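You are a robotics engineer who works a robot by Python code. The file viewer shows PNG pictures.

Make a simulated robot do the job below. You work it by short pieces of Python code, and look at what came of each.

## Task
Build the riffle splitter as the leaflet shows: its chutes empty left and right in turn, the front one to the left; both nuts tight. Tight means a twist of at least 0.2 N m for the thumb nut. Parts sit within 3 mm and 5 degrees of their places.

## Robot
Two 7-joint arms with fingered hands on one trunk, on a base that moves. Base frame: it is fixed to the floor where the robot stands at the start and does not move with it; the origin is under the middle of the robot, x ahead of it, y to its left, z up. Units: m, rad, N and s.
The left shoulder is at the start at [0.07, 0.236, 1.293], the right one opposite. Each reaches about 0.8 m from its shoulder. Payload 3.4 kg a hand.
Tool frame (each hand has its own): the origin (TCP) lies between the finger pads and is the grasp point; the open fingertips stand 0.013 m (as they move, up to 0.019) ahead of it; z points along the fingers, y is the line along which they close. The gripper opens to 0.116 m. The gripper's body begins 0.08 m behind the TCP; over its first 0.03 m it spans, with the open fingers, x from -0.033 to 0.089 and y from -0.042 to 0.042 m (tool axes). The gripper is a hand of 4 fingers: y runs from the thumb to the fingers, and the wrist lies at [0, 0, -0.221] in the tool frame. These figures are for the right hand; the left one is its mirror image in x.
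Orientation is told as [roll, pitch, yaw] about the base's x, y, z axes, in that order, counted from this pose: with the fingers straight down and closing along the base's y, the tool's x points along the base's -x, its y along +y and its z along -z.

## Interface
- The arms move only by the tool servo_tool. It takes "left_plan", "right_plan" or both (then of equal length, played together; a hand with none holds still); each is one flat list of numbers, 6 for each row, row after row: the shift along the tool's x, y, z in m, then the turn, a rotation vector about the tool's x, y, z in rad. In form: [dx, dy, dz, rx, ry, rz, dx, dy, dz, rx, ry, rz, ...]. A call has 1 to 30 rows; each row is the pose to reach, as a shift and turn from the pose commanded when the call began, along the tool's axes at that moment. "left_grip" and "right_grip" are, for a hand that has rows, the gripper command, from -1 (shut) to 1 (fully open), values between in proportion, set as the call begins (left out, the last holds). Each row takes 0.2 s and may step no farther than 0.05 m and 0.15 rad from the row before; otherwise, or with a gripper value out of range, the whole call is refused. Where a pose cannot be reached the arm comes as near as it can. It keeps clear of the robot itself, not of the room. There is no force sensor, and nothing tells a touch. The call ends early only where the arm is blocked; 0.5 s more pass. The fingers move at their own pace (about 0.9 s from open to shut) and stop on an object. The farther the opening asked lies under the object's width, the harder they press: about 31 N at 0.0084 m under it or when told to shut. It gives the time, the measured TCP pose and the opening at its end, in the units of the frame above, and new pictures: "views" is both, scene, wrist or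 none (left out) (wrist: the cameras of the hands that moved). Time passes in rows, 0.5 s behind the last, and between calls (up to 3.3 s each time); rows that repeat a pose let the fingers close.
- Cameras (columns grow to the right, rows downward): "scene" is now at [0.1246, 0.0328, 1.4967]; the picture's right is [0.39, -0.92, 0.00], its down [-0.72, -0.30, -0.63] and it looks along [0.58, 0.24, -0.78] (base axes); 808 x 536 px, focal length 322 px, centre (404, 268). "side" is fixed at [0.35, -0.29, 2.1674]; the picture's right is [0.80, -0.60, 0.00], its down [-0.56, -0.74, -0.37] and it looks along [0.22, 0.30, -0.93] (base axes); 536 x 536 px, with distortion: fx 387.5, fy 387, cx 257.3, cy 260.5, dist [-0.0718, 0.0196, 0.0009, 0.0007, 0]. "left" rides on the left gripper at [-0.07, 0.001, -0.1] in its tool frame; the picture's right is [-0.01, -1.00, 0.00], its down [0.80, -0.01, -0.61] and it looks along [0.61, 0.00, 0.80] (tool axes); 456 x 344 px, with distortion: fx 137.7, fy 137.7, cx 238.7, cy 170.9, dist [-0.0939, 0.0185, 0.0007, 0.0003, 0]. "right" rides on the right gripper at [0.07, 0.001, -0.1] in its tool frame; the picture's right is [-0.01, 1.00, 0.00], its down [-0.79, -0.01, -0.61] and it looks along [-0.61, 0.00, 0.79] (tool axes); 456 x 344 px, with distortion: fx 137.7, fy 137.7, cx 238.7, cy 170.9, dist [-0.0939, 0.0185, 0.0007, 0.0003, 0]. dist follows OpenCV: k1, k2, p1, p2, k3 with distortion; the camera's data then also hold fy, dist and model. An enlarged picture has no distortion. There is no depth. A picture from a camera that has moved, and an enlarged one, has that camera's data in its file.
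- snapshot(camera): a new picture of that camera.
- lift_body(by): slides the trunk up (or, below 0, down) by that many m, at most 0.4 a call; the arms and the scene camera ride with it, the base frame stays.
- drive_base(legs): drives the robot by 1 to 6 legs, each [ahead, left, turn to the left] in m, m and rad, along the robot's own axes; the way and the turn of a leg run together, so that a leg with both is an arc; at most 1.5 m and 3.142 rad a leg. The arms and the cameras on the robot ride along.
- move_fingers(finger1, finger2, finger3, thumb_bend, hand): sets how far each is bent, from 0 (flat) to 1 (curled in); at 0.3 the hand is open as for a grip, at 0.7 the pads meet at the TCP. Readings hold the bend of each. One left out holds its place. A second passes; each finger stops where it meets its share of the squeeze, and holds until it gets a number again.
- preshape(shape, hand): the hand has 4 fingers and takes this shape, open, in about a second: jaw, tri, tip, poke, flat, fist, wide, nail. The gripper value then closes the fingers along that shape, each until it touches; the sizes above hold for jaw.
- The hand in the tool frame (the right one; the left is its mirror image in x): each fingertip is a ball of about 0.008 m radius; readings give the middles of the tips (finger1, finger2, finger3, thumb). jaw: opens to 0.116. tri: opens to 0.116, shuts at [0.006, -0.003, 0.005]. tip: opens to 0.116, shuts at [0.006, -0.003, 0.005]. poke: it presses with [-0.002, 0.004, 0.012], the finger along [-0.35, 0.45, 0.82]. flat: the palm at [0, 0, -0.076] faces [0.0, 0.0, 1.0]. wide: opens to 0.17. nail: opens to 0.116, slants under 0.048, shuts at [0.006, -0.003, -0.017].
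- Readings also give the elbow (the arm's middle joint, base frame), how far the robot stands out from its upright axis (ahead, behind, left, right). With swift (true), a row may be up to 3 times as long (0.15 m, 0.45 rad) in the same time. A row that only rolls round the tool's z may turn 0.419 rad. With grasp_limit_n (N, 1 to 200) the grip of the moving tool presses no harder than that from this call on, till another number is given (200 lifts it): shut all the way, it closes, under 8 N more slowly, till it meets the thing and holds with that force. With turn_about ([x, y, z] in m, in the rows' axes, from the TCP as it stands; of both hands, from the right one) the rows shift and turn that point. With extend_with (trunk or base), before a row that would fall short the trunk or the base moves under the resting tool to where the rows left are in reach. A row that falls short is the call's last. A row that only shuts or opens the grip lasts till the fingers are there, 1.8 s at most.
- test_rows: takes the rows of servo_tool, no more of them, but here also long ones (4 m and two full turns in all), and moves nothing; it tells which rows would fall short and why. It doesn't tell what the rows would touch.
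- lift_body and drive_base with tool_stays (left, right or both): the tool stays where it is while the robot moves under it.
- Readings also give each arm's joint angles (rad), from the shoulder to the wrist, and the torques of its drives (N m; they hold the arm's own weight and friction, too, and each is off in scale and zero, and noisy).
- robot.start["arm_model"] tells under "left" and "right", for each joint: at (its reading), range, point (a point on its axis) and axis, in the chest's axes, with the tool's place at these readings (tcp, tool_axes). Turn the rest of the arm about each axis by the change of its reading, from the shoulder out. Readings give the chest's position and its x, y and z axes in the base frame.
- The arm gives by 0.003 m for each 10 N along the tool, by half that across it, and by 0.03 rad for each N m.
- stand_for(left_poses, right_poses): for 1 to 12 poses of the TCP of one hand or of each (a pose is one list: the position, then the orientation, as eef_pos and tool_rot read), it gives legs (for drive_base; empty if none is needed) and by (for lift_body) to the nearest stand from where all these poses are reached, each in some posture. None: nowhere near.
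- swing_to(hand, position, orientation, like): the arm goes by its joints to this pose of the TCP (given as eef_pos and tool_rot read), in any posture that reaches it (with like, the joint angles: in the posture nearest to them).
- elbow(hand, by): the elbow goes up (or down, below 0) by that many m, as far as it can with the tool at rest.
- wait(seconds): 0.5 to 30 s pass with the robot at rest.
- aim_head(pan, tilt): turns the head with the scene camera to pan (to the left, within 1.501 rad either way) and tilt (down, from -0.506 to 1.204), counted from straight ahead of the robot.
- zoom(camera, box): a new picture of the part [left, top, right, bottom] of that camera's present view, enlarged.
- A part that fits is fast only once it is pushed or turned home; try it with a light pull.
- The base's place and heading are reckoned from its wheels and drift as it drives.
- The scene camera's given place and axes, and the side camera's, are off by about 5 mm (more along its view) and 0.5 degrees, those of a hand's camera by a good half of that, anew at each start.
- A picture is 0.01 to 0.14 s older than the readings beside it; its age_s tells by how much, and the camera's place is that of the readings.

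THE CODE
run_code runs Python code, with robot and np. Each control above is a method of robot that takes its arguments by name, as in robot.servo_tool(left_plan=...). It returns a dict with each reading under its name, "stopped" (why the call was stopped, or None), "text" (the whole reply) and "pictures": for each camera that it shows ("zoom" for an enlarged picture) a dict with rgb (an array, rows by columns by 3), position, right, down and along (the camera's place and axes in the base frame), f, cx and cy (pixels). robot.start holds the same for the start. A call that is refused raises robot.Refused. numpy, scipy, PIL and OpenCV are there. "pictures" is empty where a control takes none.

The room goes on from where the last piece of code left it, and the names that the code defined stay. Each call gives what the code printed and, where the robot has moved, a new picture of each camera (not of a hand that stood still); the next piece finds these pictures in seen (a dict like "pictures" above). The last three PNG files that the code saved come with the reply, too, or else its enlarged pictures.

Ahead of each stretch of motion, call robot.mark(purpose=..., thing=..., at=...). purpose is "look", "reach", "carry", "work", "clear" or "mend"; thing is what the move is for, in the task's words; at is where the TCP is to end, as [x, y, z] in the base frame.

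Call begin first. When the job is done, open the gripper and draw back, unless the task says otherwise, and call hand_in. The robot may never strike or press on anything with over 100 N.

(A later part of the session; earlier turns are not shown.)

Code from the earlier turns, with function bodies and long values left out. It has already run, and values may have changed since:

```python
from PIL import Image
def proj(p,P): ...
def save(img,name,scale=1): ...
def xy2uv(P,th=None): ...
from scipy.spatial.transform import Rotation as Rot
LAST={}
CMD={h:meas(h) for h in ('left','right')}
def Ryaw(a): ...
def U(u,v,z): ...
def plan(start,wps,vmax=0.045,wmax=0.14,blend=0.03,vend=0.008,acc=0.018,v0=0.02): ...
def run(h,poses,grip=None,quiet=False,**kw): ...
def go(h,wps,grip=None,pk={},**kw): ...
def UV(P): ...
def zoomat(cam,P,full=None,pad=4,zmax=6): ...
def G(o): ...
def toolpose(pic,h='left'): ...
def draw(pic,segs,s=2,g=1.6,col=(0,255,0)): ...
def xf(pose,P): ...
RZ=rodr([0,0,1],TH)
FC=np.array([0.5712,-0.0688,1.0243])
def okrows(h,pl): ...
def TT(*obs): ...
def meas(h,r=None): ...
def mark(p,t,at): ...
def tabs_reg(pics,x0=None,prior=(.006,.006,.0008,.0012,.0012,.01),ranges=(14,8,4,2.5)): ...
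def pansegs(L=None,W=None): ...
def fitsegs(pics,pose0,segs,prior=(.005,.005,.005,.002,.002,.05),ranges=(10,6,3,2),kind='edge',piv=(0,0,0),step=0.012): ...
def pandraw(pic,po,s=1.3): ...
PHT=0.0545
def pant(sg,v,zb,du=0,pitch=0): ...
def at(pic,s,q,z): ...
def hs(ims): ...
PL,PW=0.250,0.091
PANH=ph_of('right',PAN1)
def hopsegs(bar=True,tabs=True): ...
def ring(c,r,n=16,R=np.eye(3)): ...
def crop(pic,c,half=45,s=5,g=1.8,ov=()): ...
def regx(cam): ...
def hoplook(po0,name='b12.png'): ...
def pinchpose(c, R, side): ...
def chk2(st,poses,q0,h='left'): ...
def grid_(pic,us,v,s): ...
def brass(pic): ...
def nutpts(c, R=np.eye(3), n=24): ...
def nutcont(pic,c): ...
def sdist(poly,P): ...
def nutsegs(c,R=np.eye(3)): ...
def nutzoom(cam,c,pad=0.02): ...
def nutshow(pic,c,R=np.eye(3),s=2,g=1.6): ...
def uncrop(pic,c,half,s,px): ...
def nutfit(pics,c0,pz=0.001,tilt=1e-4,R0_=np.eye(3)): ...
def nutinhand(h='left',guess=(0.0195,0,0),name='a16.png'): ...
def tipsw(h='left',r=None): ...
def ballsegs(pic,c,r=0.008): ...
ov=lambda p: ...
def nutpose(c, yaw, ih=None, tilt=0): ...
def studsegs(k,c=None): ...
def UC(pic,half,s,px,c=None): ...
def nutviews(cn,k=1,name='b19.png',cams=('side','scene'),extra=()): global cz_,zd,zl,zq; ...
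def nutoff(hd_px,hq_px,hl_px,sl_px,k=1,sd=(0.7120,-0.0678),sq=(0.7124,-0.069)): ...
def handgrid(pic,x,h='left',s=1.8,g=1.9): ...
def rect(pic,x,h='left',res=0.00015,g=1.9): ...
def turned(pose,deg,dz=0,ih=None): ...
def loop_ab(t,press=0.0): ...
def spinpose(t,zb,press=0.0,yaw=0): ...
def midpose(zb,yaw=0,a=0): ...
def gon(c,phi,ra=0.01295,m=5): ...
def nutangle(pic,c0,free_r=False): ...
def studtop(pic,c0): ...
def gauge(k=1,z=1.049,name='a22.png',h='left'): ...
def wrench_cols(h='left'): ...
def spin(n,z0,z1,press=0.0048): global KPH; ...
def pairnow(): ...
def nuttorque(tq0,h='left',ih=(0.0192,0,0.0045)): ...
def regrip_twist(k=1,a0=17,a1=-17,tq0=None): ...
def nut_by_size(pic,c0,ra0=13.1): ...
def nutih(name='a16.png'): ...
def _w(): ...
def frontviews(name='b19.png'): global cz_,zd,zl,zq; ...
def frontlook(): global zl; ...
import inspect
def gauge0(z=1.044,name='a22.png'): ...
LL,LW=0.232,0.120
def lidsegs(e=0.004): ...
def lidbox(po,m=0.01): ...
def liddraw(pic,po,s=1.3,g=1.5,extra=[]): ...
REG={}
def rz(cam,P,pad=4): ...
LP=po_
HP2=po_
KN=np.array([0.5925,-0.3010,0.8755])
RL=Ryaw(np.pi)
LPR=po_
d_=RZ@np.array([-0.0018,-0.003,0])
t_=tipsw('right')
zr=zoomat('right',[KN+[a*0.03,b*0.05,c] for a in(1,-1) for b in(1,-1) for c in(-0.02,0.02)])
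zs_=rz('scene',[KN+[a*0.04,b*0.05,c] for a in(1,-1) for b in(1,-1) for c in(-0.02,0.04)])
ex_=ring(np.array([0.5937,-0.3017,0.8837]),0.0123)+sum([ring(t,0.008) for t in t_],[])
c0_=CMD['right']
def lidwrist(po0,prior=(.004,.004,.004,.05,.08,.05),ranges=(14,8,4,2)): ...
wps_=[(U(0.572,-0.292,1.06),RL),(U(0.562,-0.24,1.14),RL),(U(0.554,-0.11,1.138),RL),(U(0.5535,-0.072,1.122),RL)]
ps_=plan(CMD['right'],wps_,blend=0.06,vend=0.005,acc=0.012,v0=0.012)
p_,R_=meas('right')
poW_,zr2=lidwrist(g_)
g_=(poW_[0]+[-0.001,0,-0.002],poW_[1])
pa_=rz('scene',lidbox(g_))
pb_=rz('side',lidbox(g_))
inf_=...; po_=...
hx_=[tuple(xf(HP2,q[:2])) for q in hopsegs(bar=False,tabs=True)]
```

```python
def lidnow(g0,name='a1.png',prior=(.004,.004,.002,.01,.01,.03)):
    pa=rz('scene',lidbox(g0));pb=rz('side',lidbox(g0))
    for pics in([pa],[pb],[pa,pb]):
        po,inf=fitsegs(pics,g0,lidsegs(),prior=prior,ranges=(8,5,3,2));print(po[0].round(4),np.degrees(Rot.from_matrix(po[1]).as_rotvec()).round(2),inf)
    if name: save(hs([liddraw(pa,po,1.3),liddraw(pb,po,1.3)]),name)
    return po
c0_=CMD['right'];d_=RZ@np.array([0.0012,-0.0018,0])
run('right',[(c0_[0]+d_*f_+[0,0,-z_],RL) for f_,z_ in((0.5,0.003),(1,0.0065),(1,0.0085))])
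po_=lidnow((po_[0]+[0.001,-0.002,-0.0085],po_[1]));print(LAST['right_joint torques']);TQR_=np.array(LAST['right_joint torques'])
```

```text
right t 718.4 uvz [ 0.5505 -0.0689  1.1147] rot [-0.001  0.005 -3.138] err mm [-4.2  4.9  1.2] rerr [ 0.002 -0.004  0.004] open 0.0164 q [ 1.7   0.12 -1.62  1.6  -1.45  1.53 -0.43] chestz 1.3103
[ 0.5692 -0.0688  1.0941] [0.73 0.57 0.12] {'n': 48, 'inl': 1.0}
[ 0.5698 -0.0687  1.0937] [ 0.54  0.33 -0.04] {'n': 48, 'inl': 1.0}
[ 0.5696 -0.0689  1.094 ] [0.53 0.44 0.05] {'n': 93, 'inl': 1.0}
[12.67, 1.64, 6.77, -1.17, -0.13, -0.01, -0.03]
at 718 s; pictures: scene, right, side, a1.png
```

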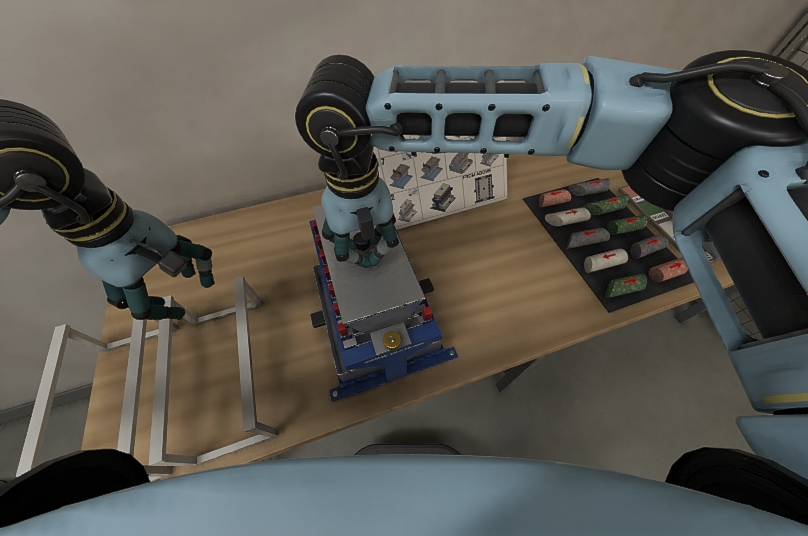

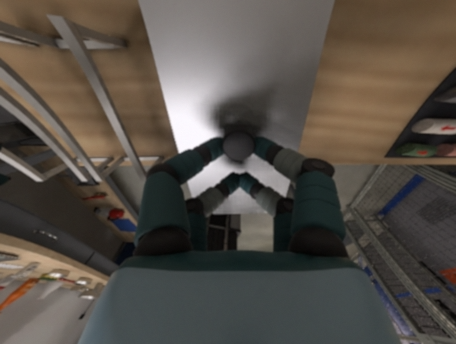

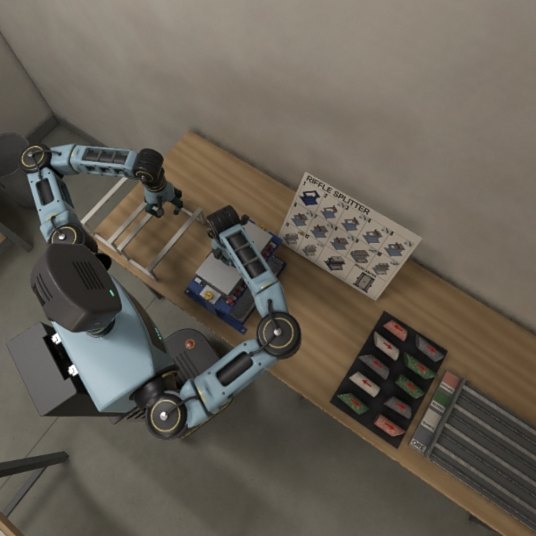

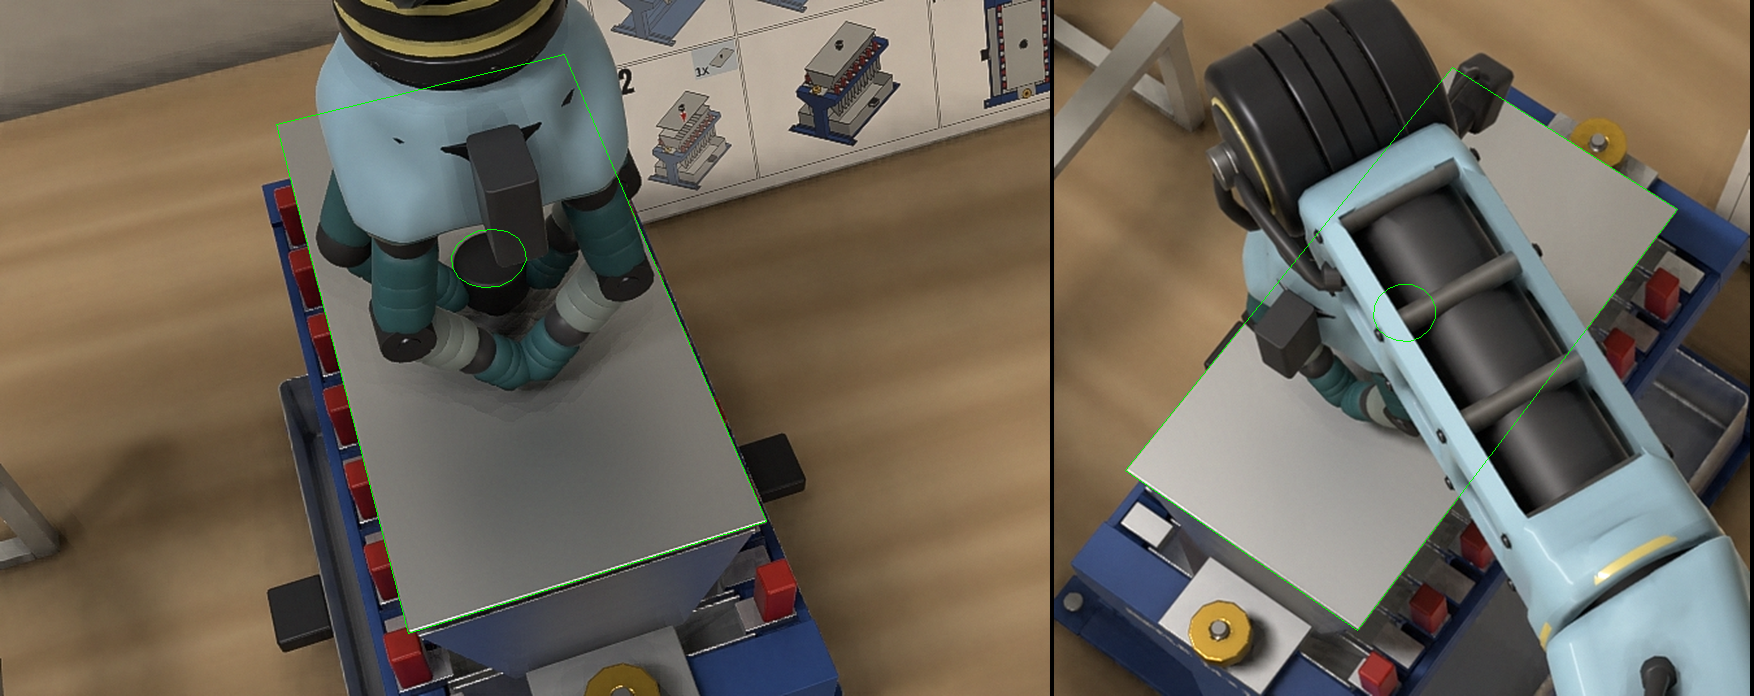

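```python
c0_=CMD['right'];d_=RZ@np.array([0.0007,-0.0002,0])
run('right',[(c0_[0]+d_*f_+[0,0,-z_],RL) for f_,z_ in((0.6,0.002),(1,0.0045),(1,0.007),(1,0.0092),(1,0.011))])
po_=lidnow((po_[0]+[0.0005,0,-0.009],np.eye(3)));print(LAST['right_joint torques'],np.array(LAST['right_joint torques'])-TQR_,nuttorque(TQR_,'right'))
```

```text
right t 719.7 uvz [ 0.5508 -0.0689  1.1071] rot [-0.001  0.008 -3.137] err mm [-4.6  5.1  4.6] rerr [ 0.003 -0.007  0.005] open 0.0164 q [ 1.69  0.12 -1.63  1.6  -1.46  1.52 -0.43] chestz 1.3117
[ 0.5701 -0.0686  1.0868] [-0.18 -0.5   0.18] {'n': 48, 'inl': 1.0}
[ 0.5705 -0.0686  1.086 ] [-0.32 -0.42 -0.04] {'n': 45, 'inl': 1.0}
[ 0.5703 -0.0686  1.0865] [-0.25 -0.4   0.11] {'n': 97, 'inl': 1.0}
[10.47, 1.35, 4.38, -0.78, 0.07, 0.21, -0.06] [-2.2  -0.29 -2.39  0.39  0.2   0.22 -0.03] [-0.41 -0.67 -6.36  0.04]
at 720 s; pictures: scene, right, side, a1.png
```

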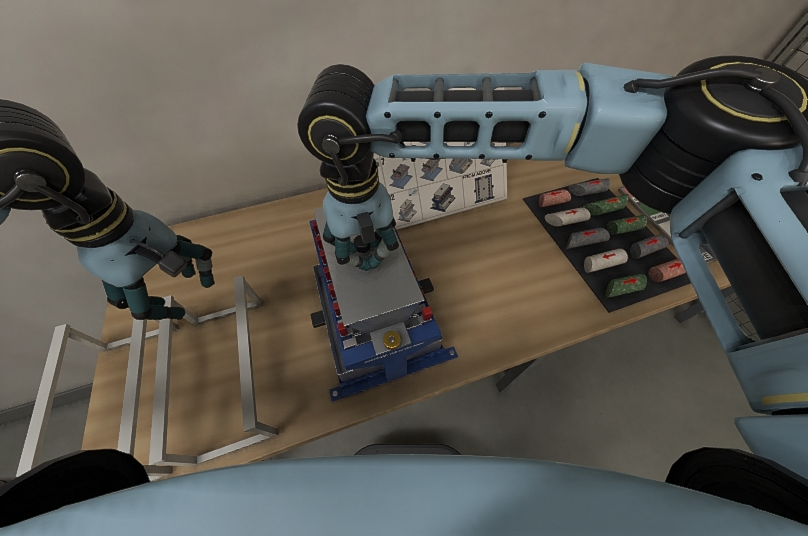

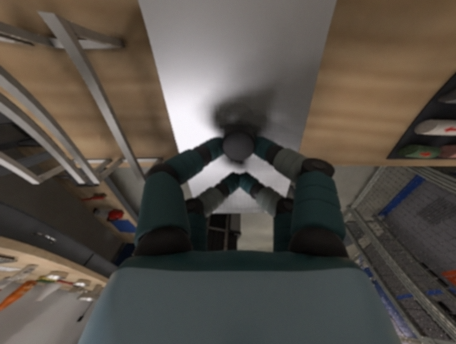

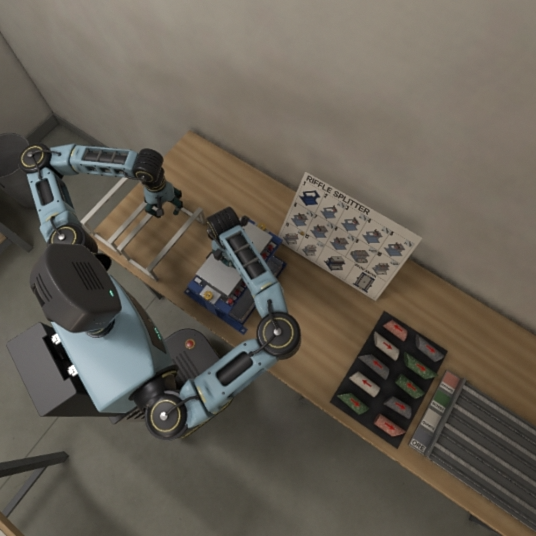

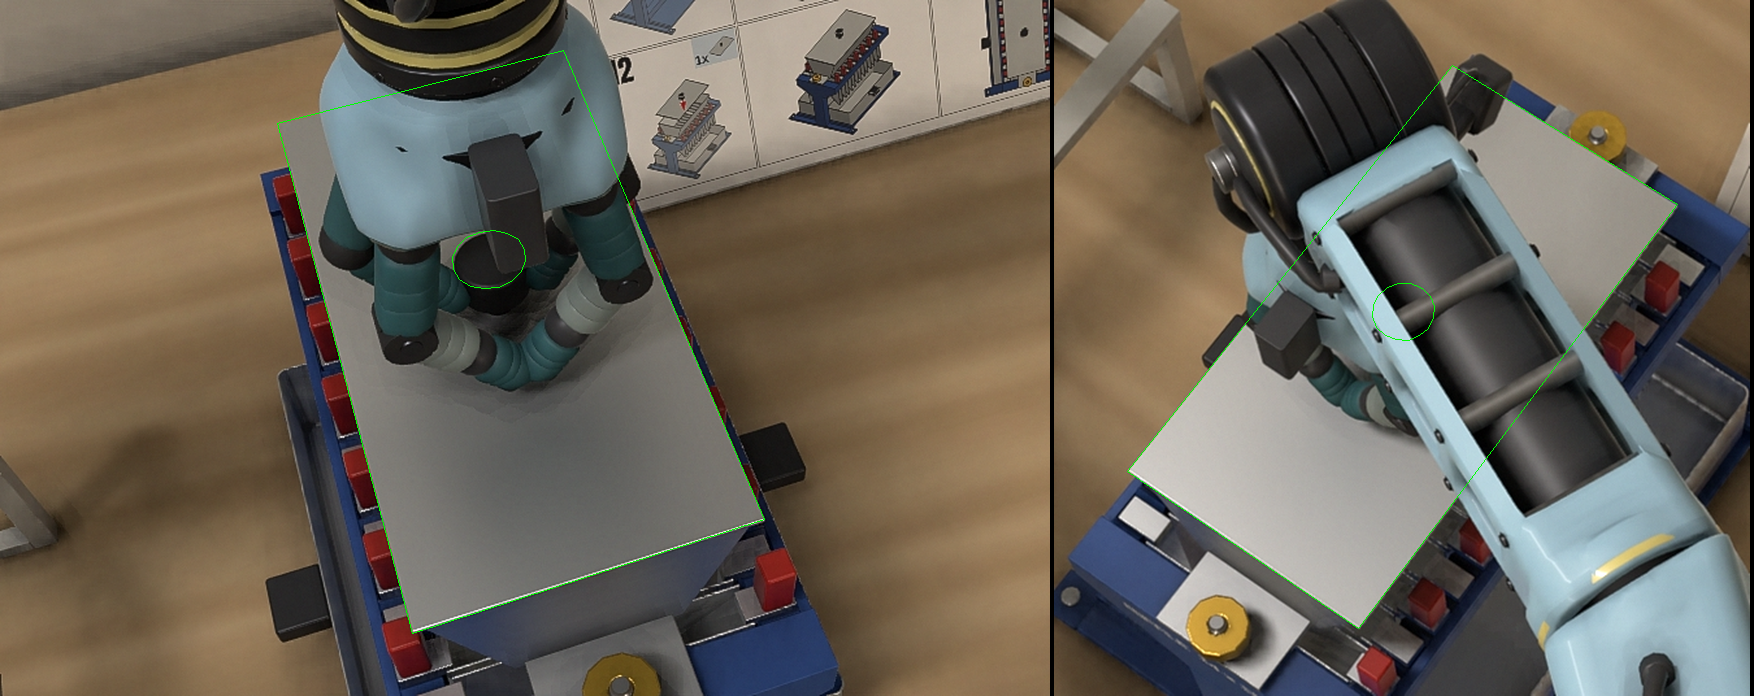

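```python
c0_=CMD['right'];p0_=xy2uv(c0_[0])
end_=(U(0.53,-0.36,1.15),Ryaw(np.radians(172)))
wps_=[(U(p0_[0],p0_[1],1.162),RL,0.025),(U(0.545,-0.2,1.165),RL),end_]
ps_=plan(c0_,wps_,v0=0.006,blend=0.03);okrows('right',ps_)
mark('clear','lid',end_[0])
run('right',[c0_]*4+ps_,grip=G(0.055))
for cam_ in('scene','side'):
    fd_,x_,inf_=regx(cam_);print(cam_,np.round(x_,4),inf_,np.round(x_-REG[cam_],4))
po_=lidnow(po_)
```

```text
right t 724.1 uvz [ 0.5243 -0.3564  1.1498] rot [-0.003  0.009  3.008] err mm [-5.7  3.6 -0.2] rerr [ 0.005 -0.008  0.006] open 0.0547 q [ 1.74  0.92 -1.59  1.8  -1.44  1.66 -0.88] chestz 1.3081
scene [ 0.0003  0.0002 -0.0018  0.0002  0.0003  0.0002] {'tabs': 8, 'n': 227, 'inl': 0.74} [ 0.0005  0.0002 -0.0009 -0.0002  0.0001  0.0003]
side [-0.0005 -0.0011  0.001   0.0001 -0.     -0.0023] {'tabs': 6, 'n': 181, 'inl': 0.74} [-0.0001  0.0001 -0.0001 -0.      0.     -0.0005]
[ 0.57   -0.0687  1.0867] [-0.2  -0.26  0.15] {'n': 54, 'inl': 1.0}
[ 0.5702 -0.069   1.0872] [-0.14 -0.36  0.03] {'n': 54, 'inl': 1.0}
[ 0.5703 -0.0687  1.0863] [-0.1  -0.33  0.11] {'n': 107, 'inl': 1.0}
at 724 s; pictures: scene, right, side, a1.png
```

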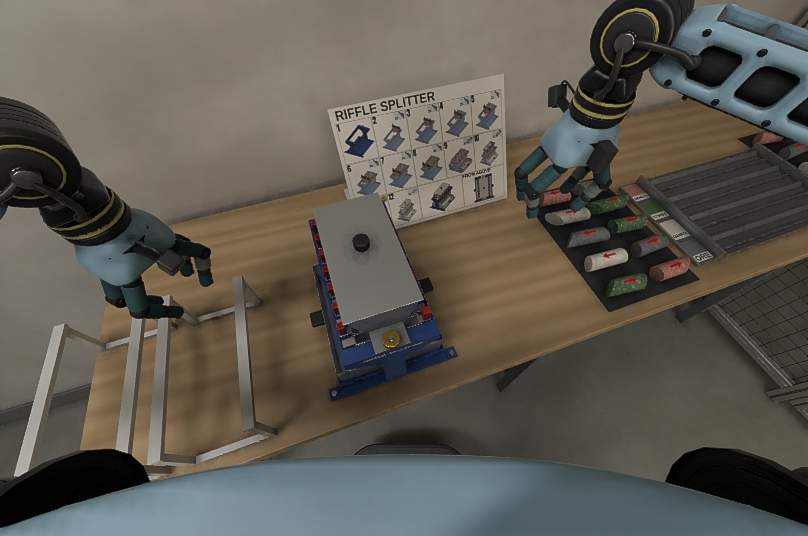

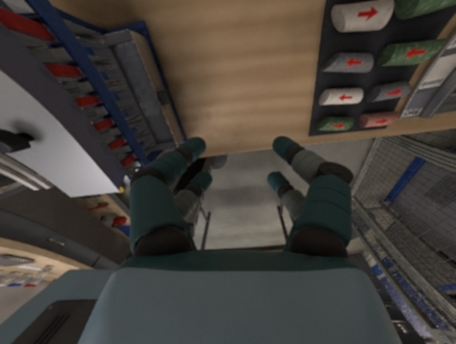

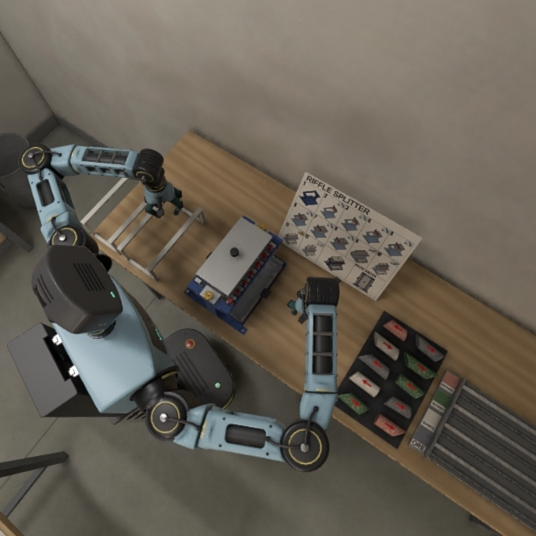

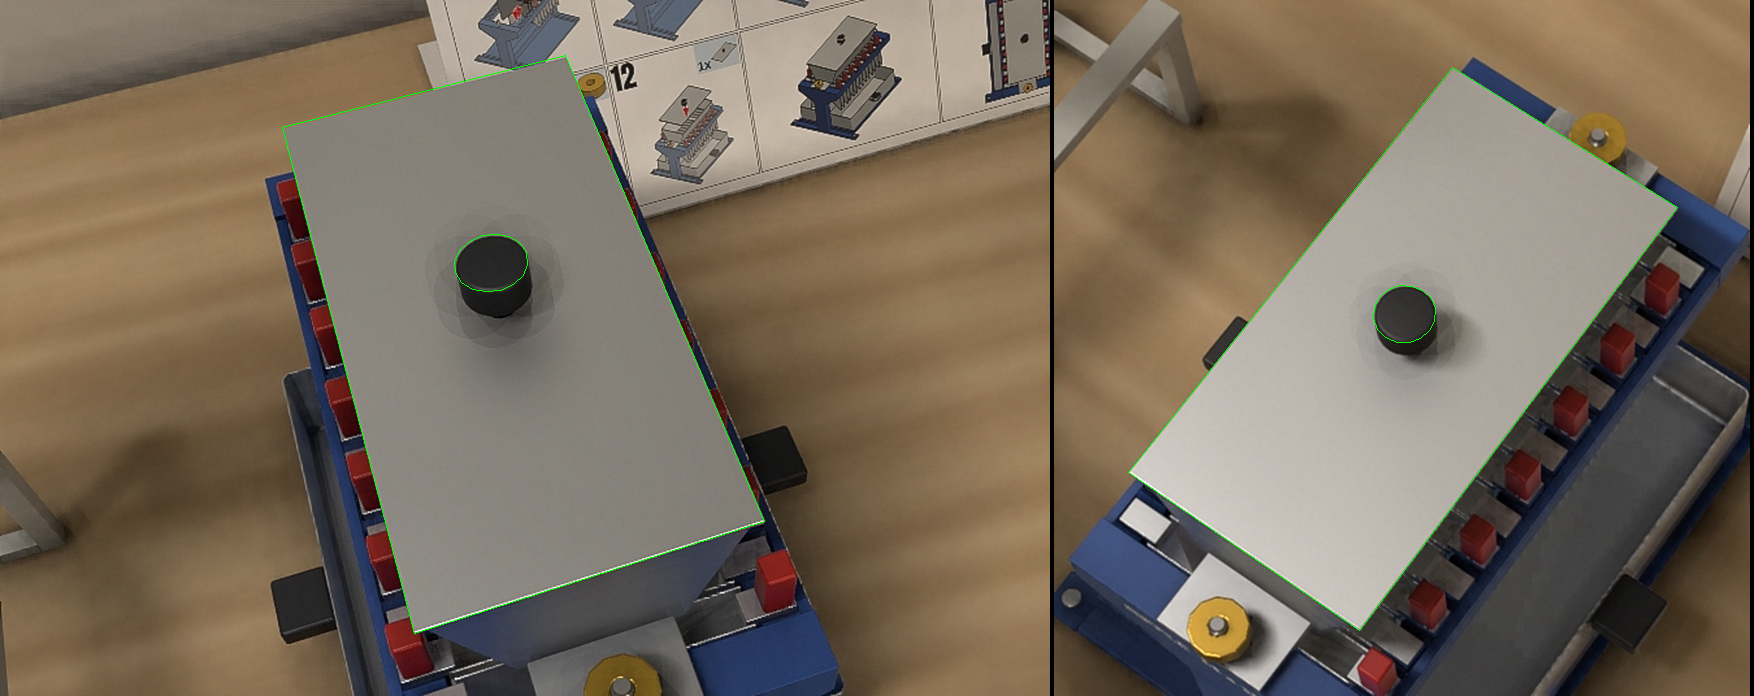

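```python
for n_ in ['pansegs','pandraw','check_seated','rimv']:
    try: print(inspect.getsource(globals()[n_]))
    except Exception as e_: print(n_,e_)
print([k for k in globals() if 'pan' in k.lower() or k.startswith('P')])
box_=[(u,v,z) for u in(0.41,0.73) for v in(-0.21,0.07) for z in(0.85,1.11)]
a_=rz('scene',box_);b_=rz('side',box_)
save(hs([np.clip(a_['rgb']*1.5,0,255),np.clip(b_['rgb']*1.3,0,255)]),'a1.png',1.45)
r1_=robot.zoom(camera='right',box=[0,0,270,204])['pictures']['zoom'];l1_=robot.zoom(camera='left',box=[0,0,230,174])['pictures']['zoom']
save(hs([np.clip(r1_['rgb']*2.0,0,255),np.clip(l1_['rgb']*2.0,0,255)]),'a2.png',2.1)
```

```text
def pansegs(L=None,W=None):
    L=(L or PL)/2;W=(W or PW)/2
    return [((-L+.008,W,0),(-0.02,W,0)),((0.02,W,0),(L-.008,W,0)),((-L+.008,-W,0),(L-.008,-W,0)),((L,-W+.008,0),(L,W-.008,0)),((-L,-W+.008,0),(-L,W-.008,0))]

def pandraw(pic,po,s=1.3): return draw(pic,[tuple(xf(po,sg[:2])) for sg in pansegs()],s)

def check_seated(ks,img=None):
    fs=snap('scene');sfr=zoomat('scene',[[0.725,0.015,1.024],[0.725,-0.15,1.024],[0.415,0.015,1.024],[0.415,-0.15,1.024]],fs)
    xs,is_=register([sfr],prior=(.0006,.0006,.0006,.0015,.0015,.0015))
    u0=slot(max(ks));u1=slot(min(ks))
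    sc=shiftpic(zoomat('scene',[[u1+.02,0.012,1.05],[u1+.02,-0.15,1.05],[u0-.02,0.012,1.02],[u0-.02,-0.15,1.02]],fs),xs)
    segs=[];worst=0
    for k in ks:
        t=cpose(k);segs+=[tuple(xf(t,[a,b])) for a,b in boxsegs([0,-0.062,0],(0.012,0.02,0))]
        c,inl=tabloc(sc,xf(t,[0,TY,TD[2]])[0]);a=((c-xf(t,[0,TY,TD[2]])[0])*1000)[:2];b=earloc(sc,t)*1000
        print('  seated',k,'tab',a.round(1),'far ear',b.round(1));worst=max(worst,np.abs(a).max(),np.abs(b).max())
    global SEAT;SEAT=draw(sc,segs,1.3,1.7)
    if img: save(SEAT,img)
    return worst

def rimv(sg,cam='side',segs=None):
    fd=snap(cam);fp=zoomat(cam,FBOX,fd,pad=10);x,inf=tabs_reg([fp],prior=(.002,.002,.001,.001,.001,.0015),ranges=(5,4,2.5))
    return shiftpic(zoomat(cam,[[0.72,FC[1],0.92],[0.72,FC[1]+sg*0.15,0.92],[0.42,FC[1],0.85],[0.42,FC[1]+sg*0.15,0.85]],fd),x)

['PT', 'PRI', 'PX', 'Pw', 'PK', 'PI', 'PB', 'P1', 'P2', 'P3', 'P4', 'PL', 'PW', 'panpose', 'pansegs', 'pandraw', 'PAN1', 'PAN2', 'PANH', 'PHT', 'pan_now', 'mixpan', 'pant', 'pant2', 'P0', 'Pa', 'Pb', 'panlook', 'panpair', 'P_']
at 724 s; pictures: a1.png, a2.png
```

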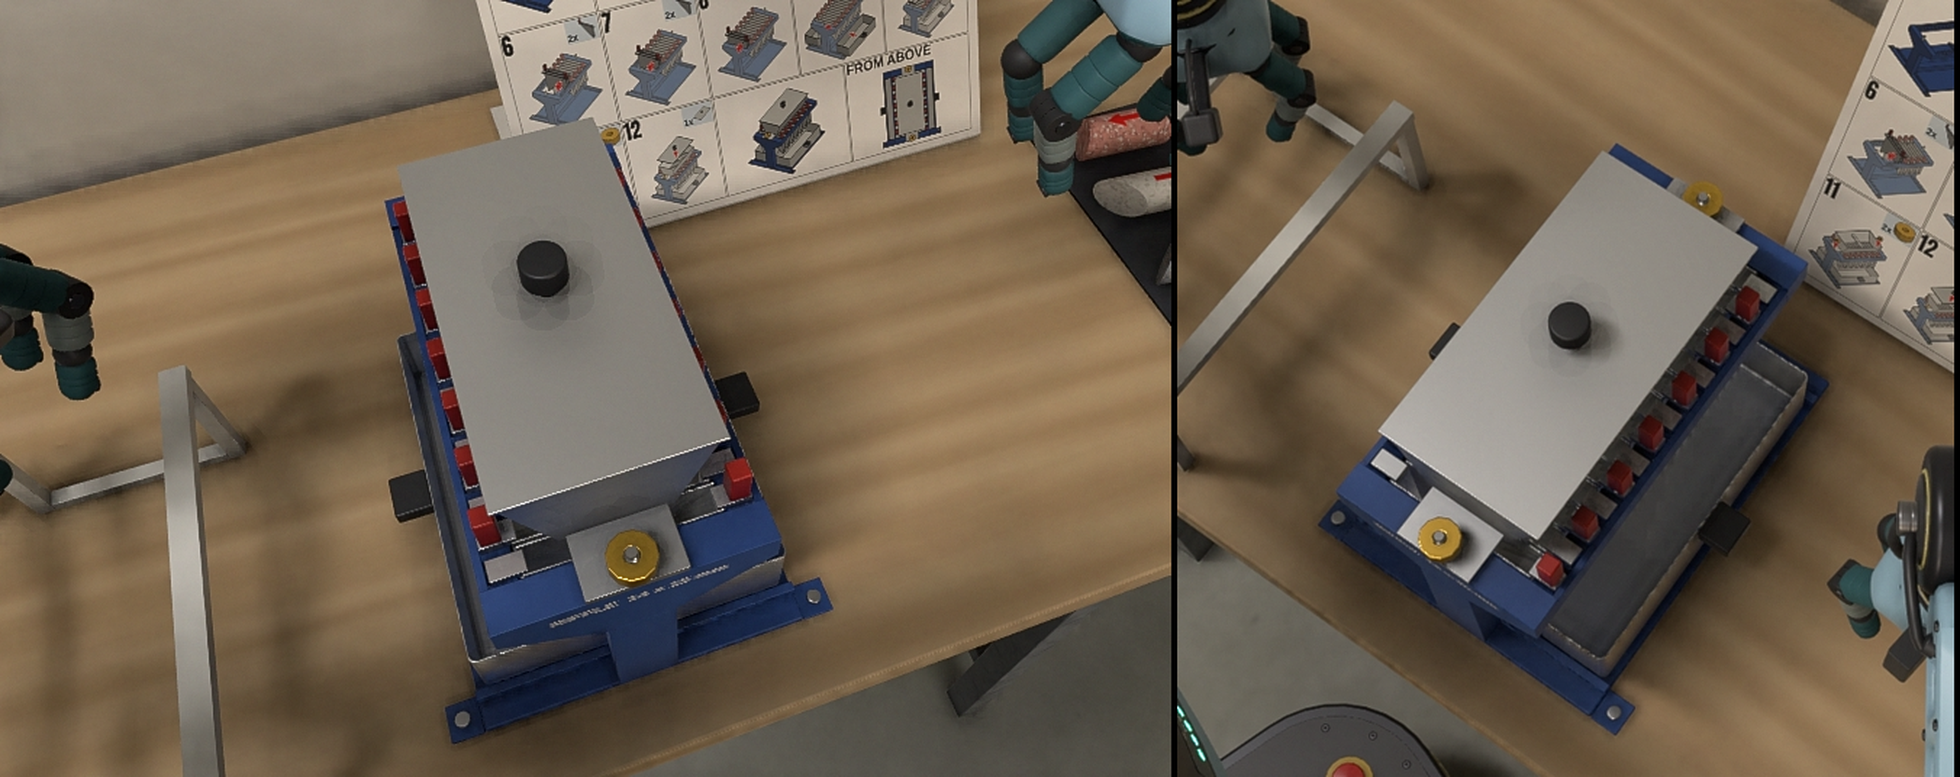

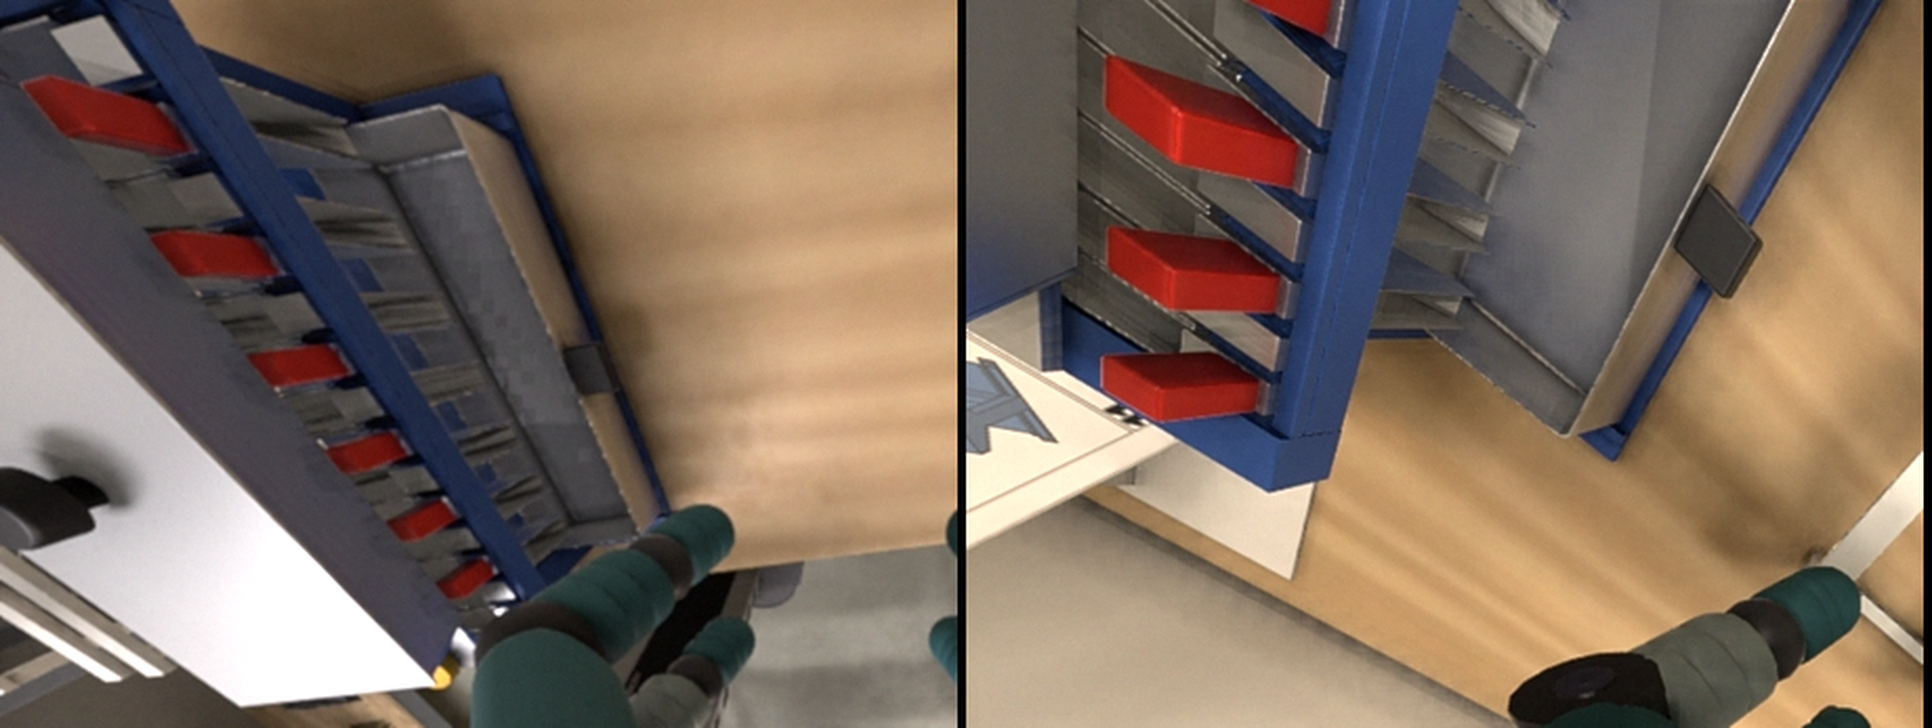

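```python
print(PL,PW,PANH,PHT)
ims_=[]
for sg_,cams_ in((-1,('side',)),(1,('scene',))):
    g_=(np.array([FC[0],FC[1]+sg_*(0.104-PW/2),0.9]),np.eye(3))
    print(sg_,g_[0])
```

```text
0.25 0.091 (array([-0.0443,  0.0022, -0.0131]), array([[ 1.    , -0.005 ,  0.0028],
       [-0.005 , -1.    ,  0.0031],
       [ 0.0028, -0.0031, -1.    ]])) 0.0545
-1 [ 0.5712 -0.1273  0.9   ]
1 [ 0.5712 -0.0103  0.9   ]
at 724 s; pictures: none, as the robot has not moved
```

```python
ims_=[]
for sg_,cam_ in((-1,'side'),(1,'scene')):
    g_=pant(sg_,0.104-PW/2,0.853)
    pic_=rz(cam_,[[0.72,FC[1]+sg_*0.04,0.92],[0.72,FC[1]+sg_*0.14,0.92],[0.42,FC[1]+sg_*0.04,0.85],[0.42,FC[1]+sg_*0.14,0.85]])
    L_,W_=PL/2,PW/2
    sgs_=pansegs()[:2]+[((s_*L_,0.025,0),(s_*L_,W_-0.006,0)) for s_ in(1,-1)]
    po_,inf_=fitsegs([pic_],g_,sgs_,prior=(.004,.004,.0005,.001,.001,.03),ranges=(6,4,2),step=0.006)
    print(sg_,'off mm',((po_[0]-g_[0])*1000).round(1),'turn',np.degrees(Rot.from_matrix(po_[1]@g_[1].T).as_rotvec()).round(2),inf_)
    ims_.append(pandraw(pic_,g_,1.4))
save(hs(ims_),'a1.png')
```

```text
-1 off mm [1.9 0.6 0.1] turn [-0.   -0.01 -0.03] {'n': 36, 'inl': 1.0}
1 off mm [ 2.1 -0.6  0.1] turn [ 0.   -0.01 -0.05] {'n': 36, 'inl': 1.0}
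at 724 s; pictures: a1.png
```

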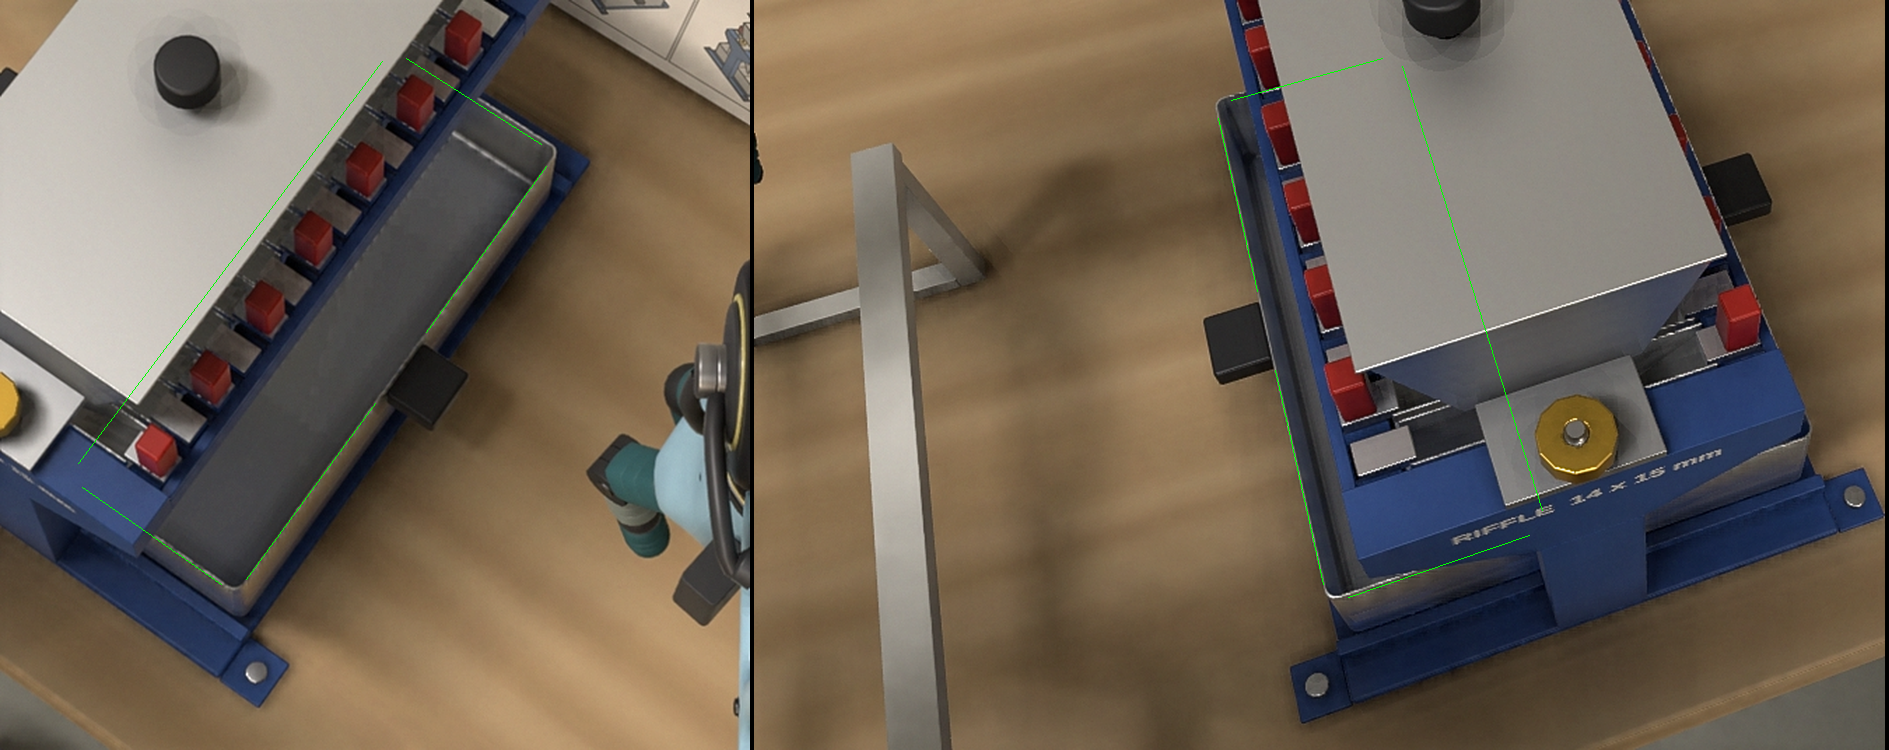

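```python
for sg_ in(-1,1):
    for zb_ in(0.853,0.856):
        g_=pant(sg_,0.104-PW/2,zb_)
        B_=[[0.72,FC[1]+sg_*0.04,0.92],[0.72,FC[1]+sg_*0.14,0.92],[0.42,FC[1]+sg_*0.04,0.85],[0.42,FC[1]+sg_*0.14,0.85]]
        pic_=rz('side' if sg_<0 else 'scene',B_)
        po_,inf_=fitsegs([pic_],g_,sgs_,prior=(.004,.004,.0002,.001,.001,.03),ranges=(6,4,2),step=0.006)
        print(sg_,zb_,'off mm',((po_[0]-g_[0])*1000).round(1),inf_)
cs_=[]
for cam_,c_ in(('side',(0.446,-0.17,0.88)),('side',(0.697,-0.17,0.88)),('scene',(0.446,-0.17,0.88)),('scene',(0.446,0.033,0.88)),('scene',(0.697,0.033,0.89))):
    pic_=rz(cam_,[np.array(c_)+[a*0.02,b*0.02,c] for a in(1,-1) for b in(1,-1) for c in(-0.03,0.03)])
    q_=proj(pic_,UV([c_]))[0].astype(int);h_=70 if cam_=='side' else 100
    cs_.append(np.array(Image.fromarray(np.clip(pic_['rgb'][max(0,q_[1]-h_):q_[1]+h_,max(0,q_[0]-h_):q_[0]+h_]*1.8,0,255).astype(np.uint8)).resize((640,640),Image.LANCZOS)))
save(hs(cs_[:3]),'a1.png');save(hs(cs_[3:]),'a2.png')
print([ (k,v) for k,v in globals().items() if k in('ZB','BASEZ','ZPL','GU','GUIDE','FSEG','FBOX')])
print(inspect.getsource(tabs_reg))
```

```text
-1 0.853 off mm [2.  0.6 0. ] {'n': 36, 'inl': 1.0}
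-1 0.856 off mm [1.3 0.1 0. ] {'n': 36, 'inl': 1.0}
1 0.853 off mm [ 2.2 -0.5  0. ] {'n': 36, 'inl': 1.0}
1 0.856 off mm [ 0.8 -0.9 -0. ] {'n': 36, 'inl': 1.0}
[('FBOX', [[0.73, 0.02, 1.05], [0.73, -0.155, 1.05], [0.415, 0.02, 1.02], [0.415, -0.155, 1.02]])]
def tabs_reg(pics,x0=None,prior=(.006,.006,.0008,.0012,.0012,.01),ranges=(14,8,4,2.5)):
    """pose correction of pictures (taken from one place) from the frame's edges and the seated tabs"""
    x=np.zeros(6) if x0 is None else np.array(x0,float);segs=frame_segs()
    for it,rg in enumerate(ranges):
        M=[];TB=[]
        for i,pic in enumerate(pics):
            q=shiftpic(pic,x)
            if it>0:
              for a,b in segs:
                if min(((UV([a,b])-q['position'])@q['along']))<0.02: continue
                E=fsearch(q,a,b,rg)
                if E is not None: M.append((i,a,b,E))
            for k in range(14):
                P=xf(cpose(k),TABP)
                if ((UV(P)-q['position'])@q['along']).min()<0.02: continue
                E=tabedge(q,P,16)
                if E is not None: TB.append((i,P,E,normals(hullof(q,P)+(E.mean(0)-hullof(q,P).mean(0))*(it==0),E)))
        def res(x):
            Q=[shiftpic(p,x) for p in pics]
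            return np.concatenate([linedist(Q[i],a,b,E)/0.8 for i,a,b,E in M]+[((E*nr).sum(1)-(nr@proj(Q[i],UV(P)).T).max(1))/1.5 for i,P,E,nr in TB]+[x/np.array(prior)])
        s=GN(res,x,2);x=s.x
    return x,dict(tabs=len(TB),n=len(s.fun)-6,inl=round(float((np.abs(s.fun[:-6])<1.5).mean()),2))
at 724 s; pictures: a1.png, a2.png
```

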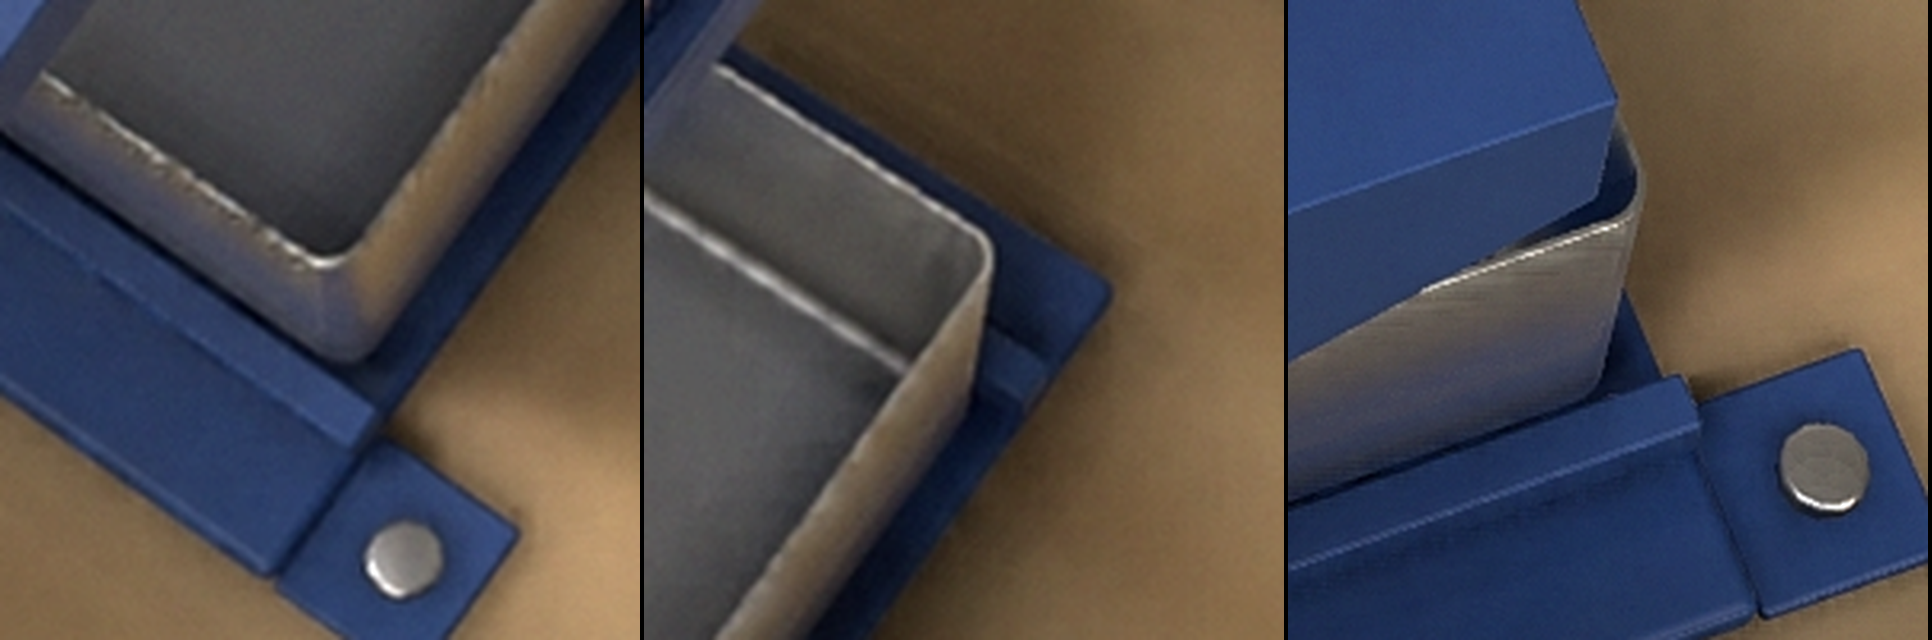

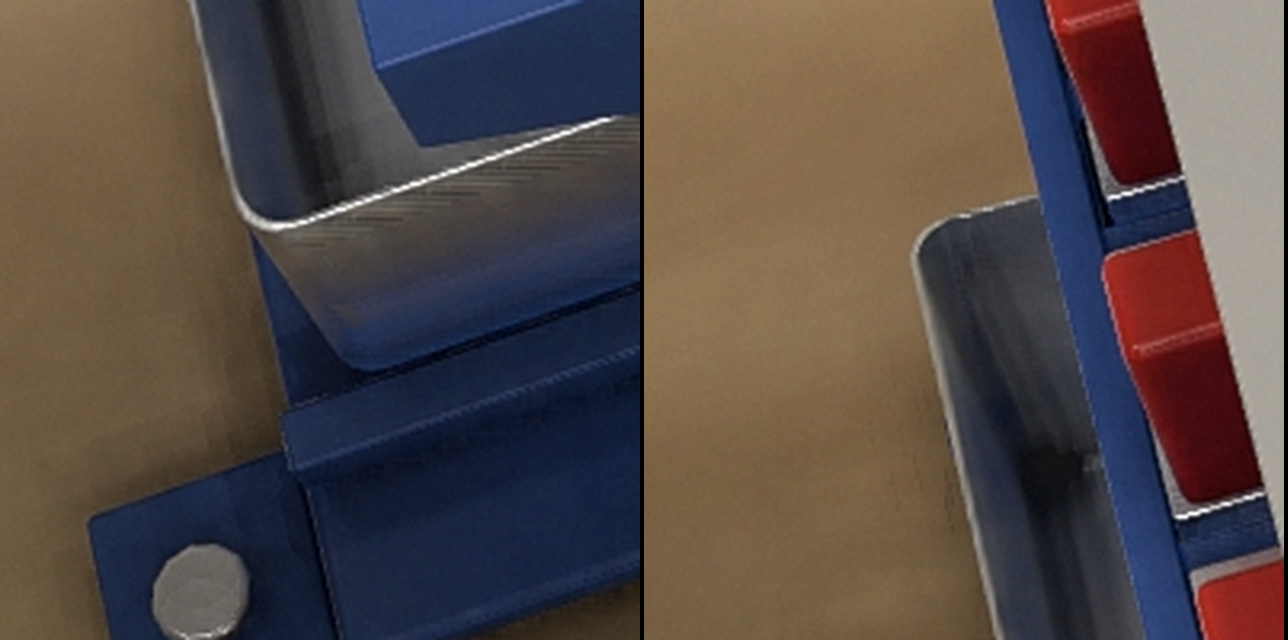

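```python
CR_=[]
for cam_,c_ in(('side',(0.446,-0.17,0.88)),('side',(0.697,-0.17,0.88)),('scene',(0.446,-0.17,0.88)),('scene',(0.446,0.033,0.88))):
    pic_=rz(cam_,[np.array(c_)+[a*0.02,b*0.02,c] for a in(1,-1) for b in(1,-1) for c in(-0.03,0.03)])
    q_=proj(pic_,UV([c_]))[0].astype(int);h_=70 if cam_=='side' else 100;CR_.append((pic_,q_-h_,640/(2*h_)))
def px_(k,x,y):
    pic,o,s=CR_[k];return pic,1,(o[0]+(x+.5)/s-.5,o[1]+(y+.5)/s-.5)
g1_,e_=TT(px_(0,376,411),px_(2,1681-1288,376));print('front guide inner top corner',g1_,e_)
g2_,e_=TT(px_(0,352,446),px_(2,1699-1288,424));print('front guide outer top corner',g2_,e_)
print('plate front corner',TT(px_(0,270,575),px_(2,1755-1288,606)))
print('pan rim',TT(px_(0,318,264),px_(2,1620-1288,220)))
print('back guide inner/outer top',at(*px_(1,1024-644,403),g1_[2]),at(*px_(1,1048-644,370),g1_[2]))
```

```text
front guide inner top corner [ 0.4438 -0.1788  0.8616] [0.0, 0.0]
front guide outer top corner [ 0.4387 -0.1788  0.8606] [0.0, 0.0]
plate front corner (array([ 0.4209, -0.1786,  0.8521]), [0.0, 0.0])
pan rim (array([ 0.4475, -0.1694,  0.9064]), [0.0001, 0.0001])
back guide inner/outer top [ 0.6986 -0.1794  0.8616] [ 0.7043 -0.1794  0.8616]
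at 724 s; pictures: 1399_zoom.png, 1401_zoom.png, 1403_zoom.png
```

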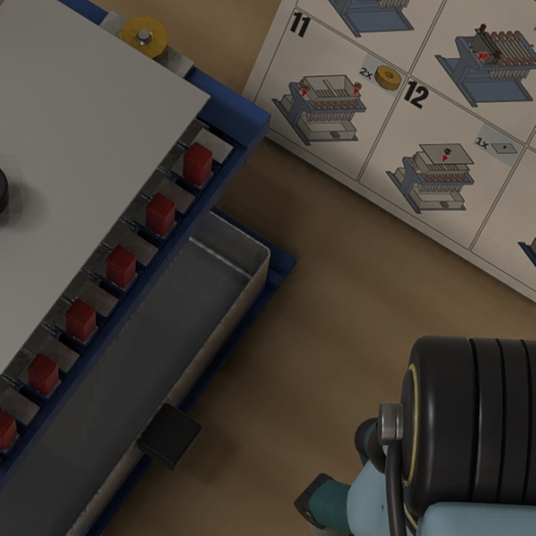

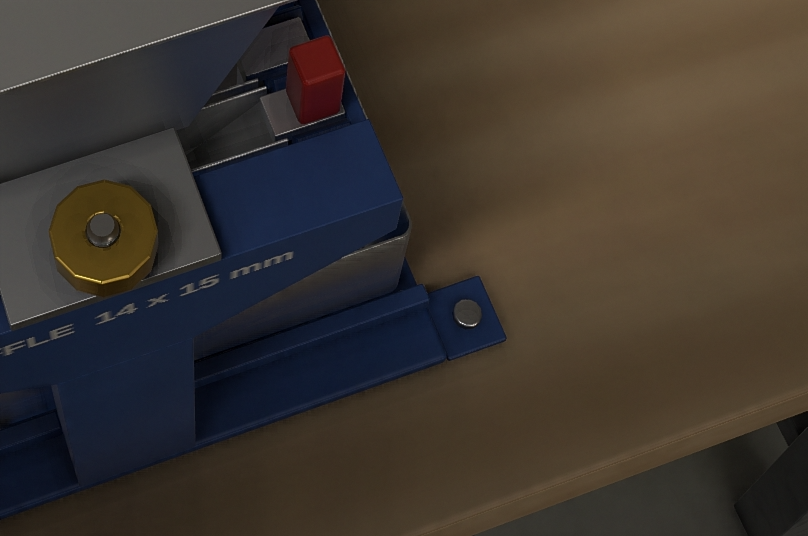

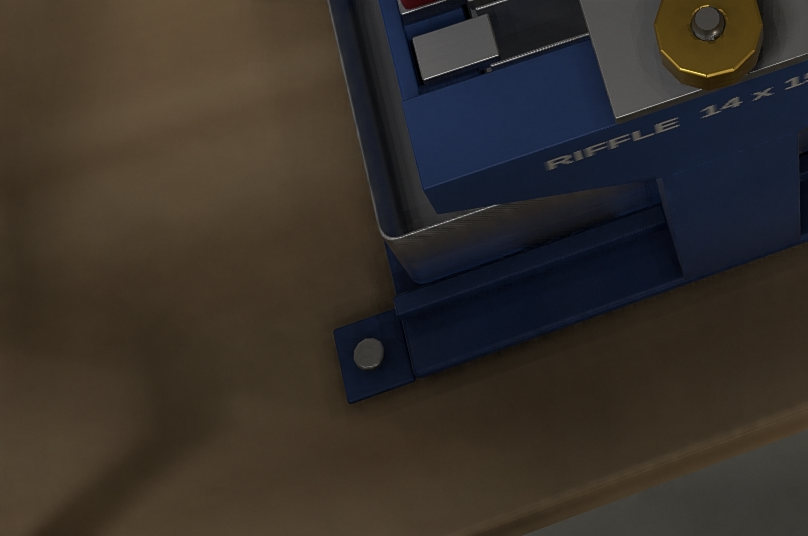

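Request:
hand_in()

```text
Handed in.
```

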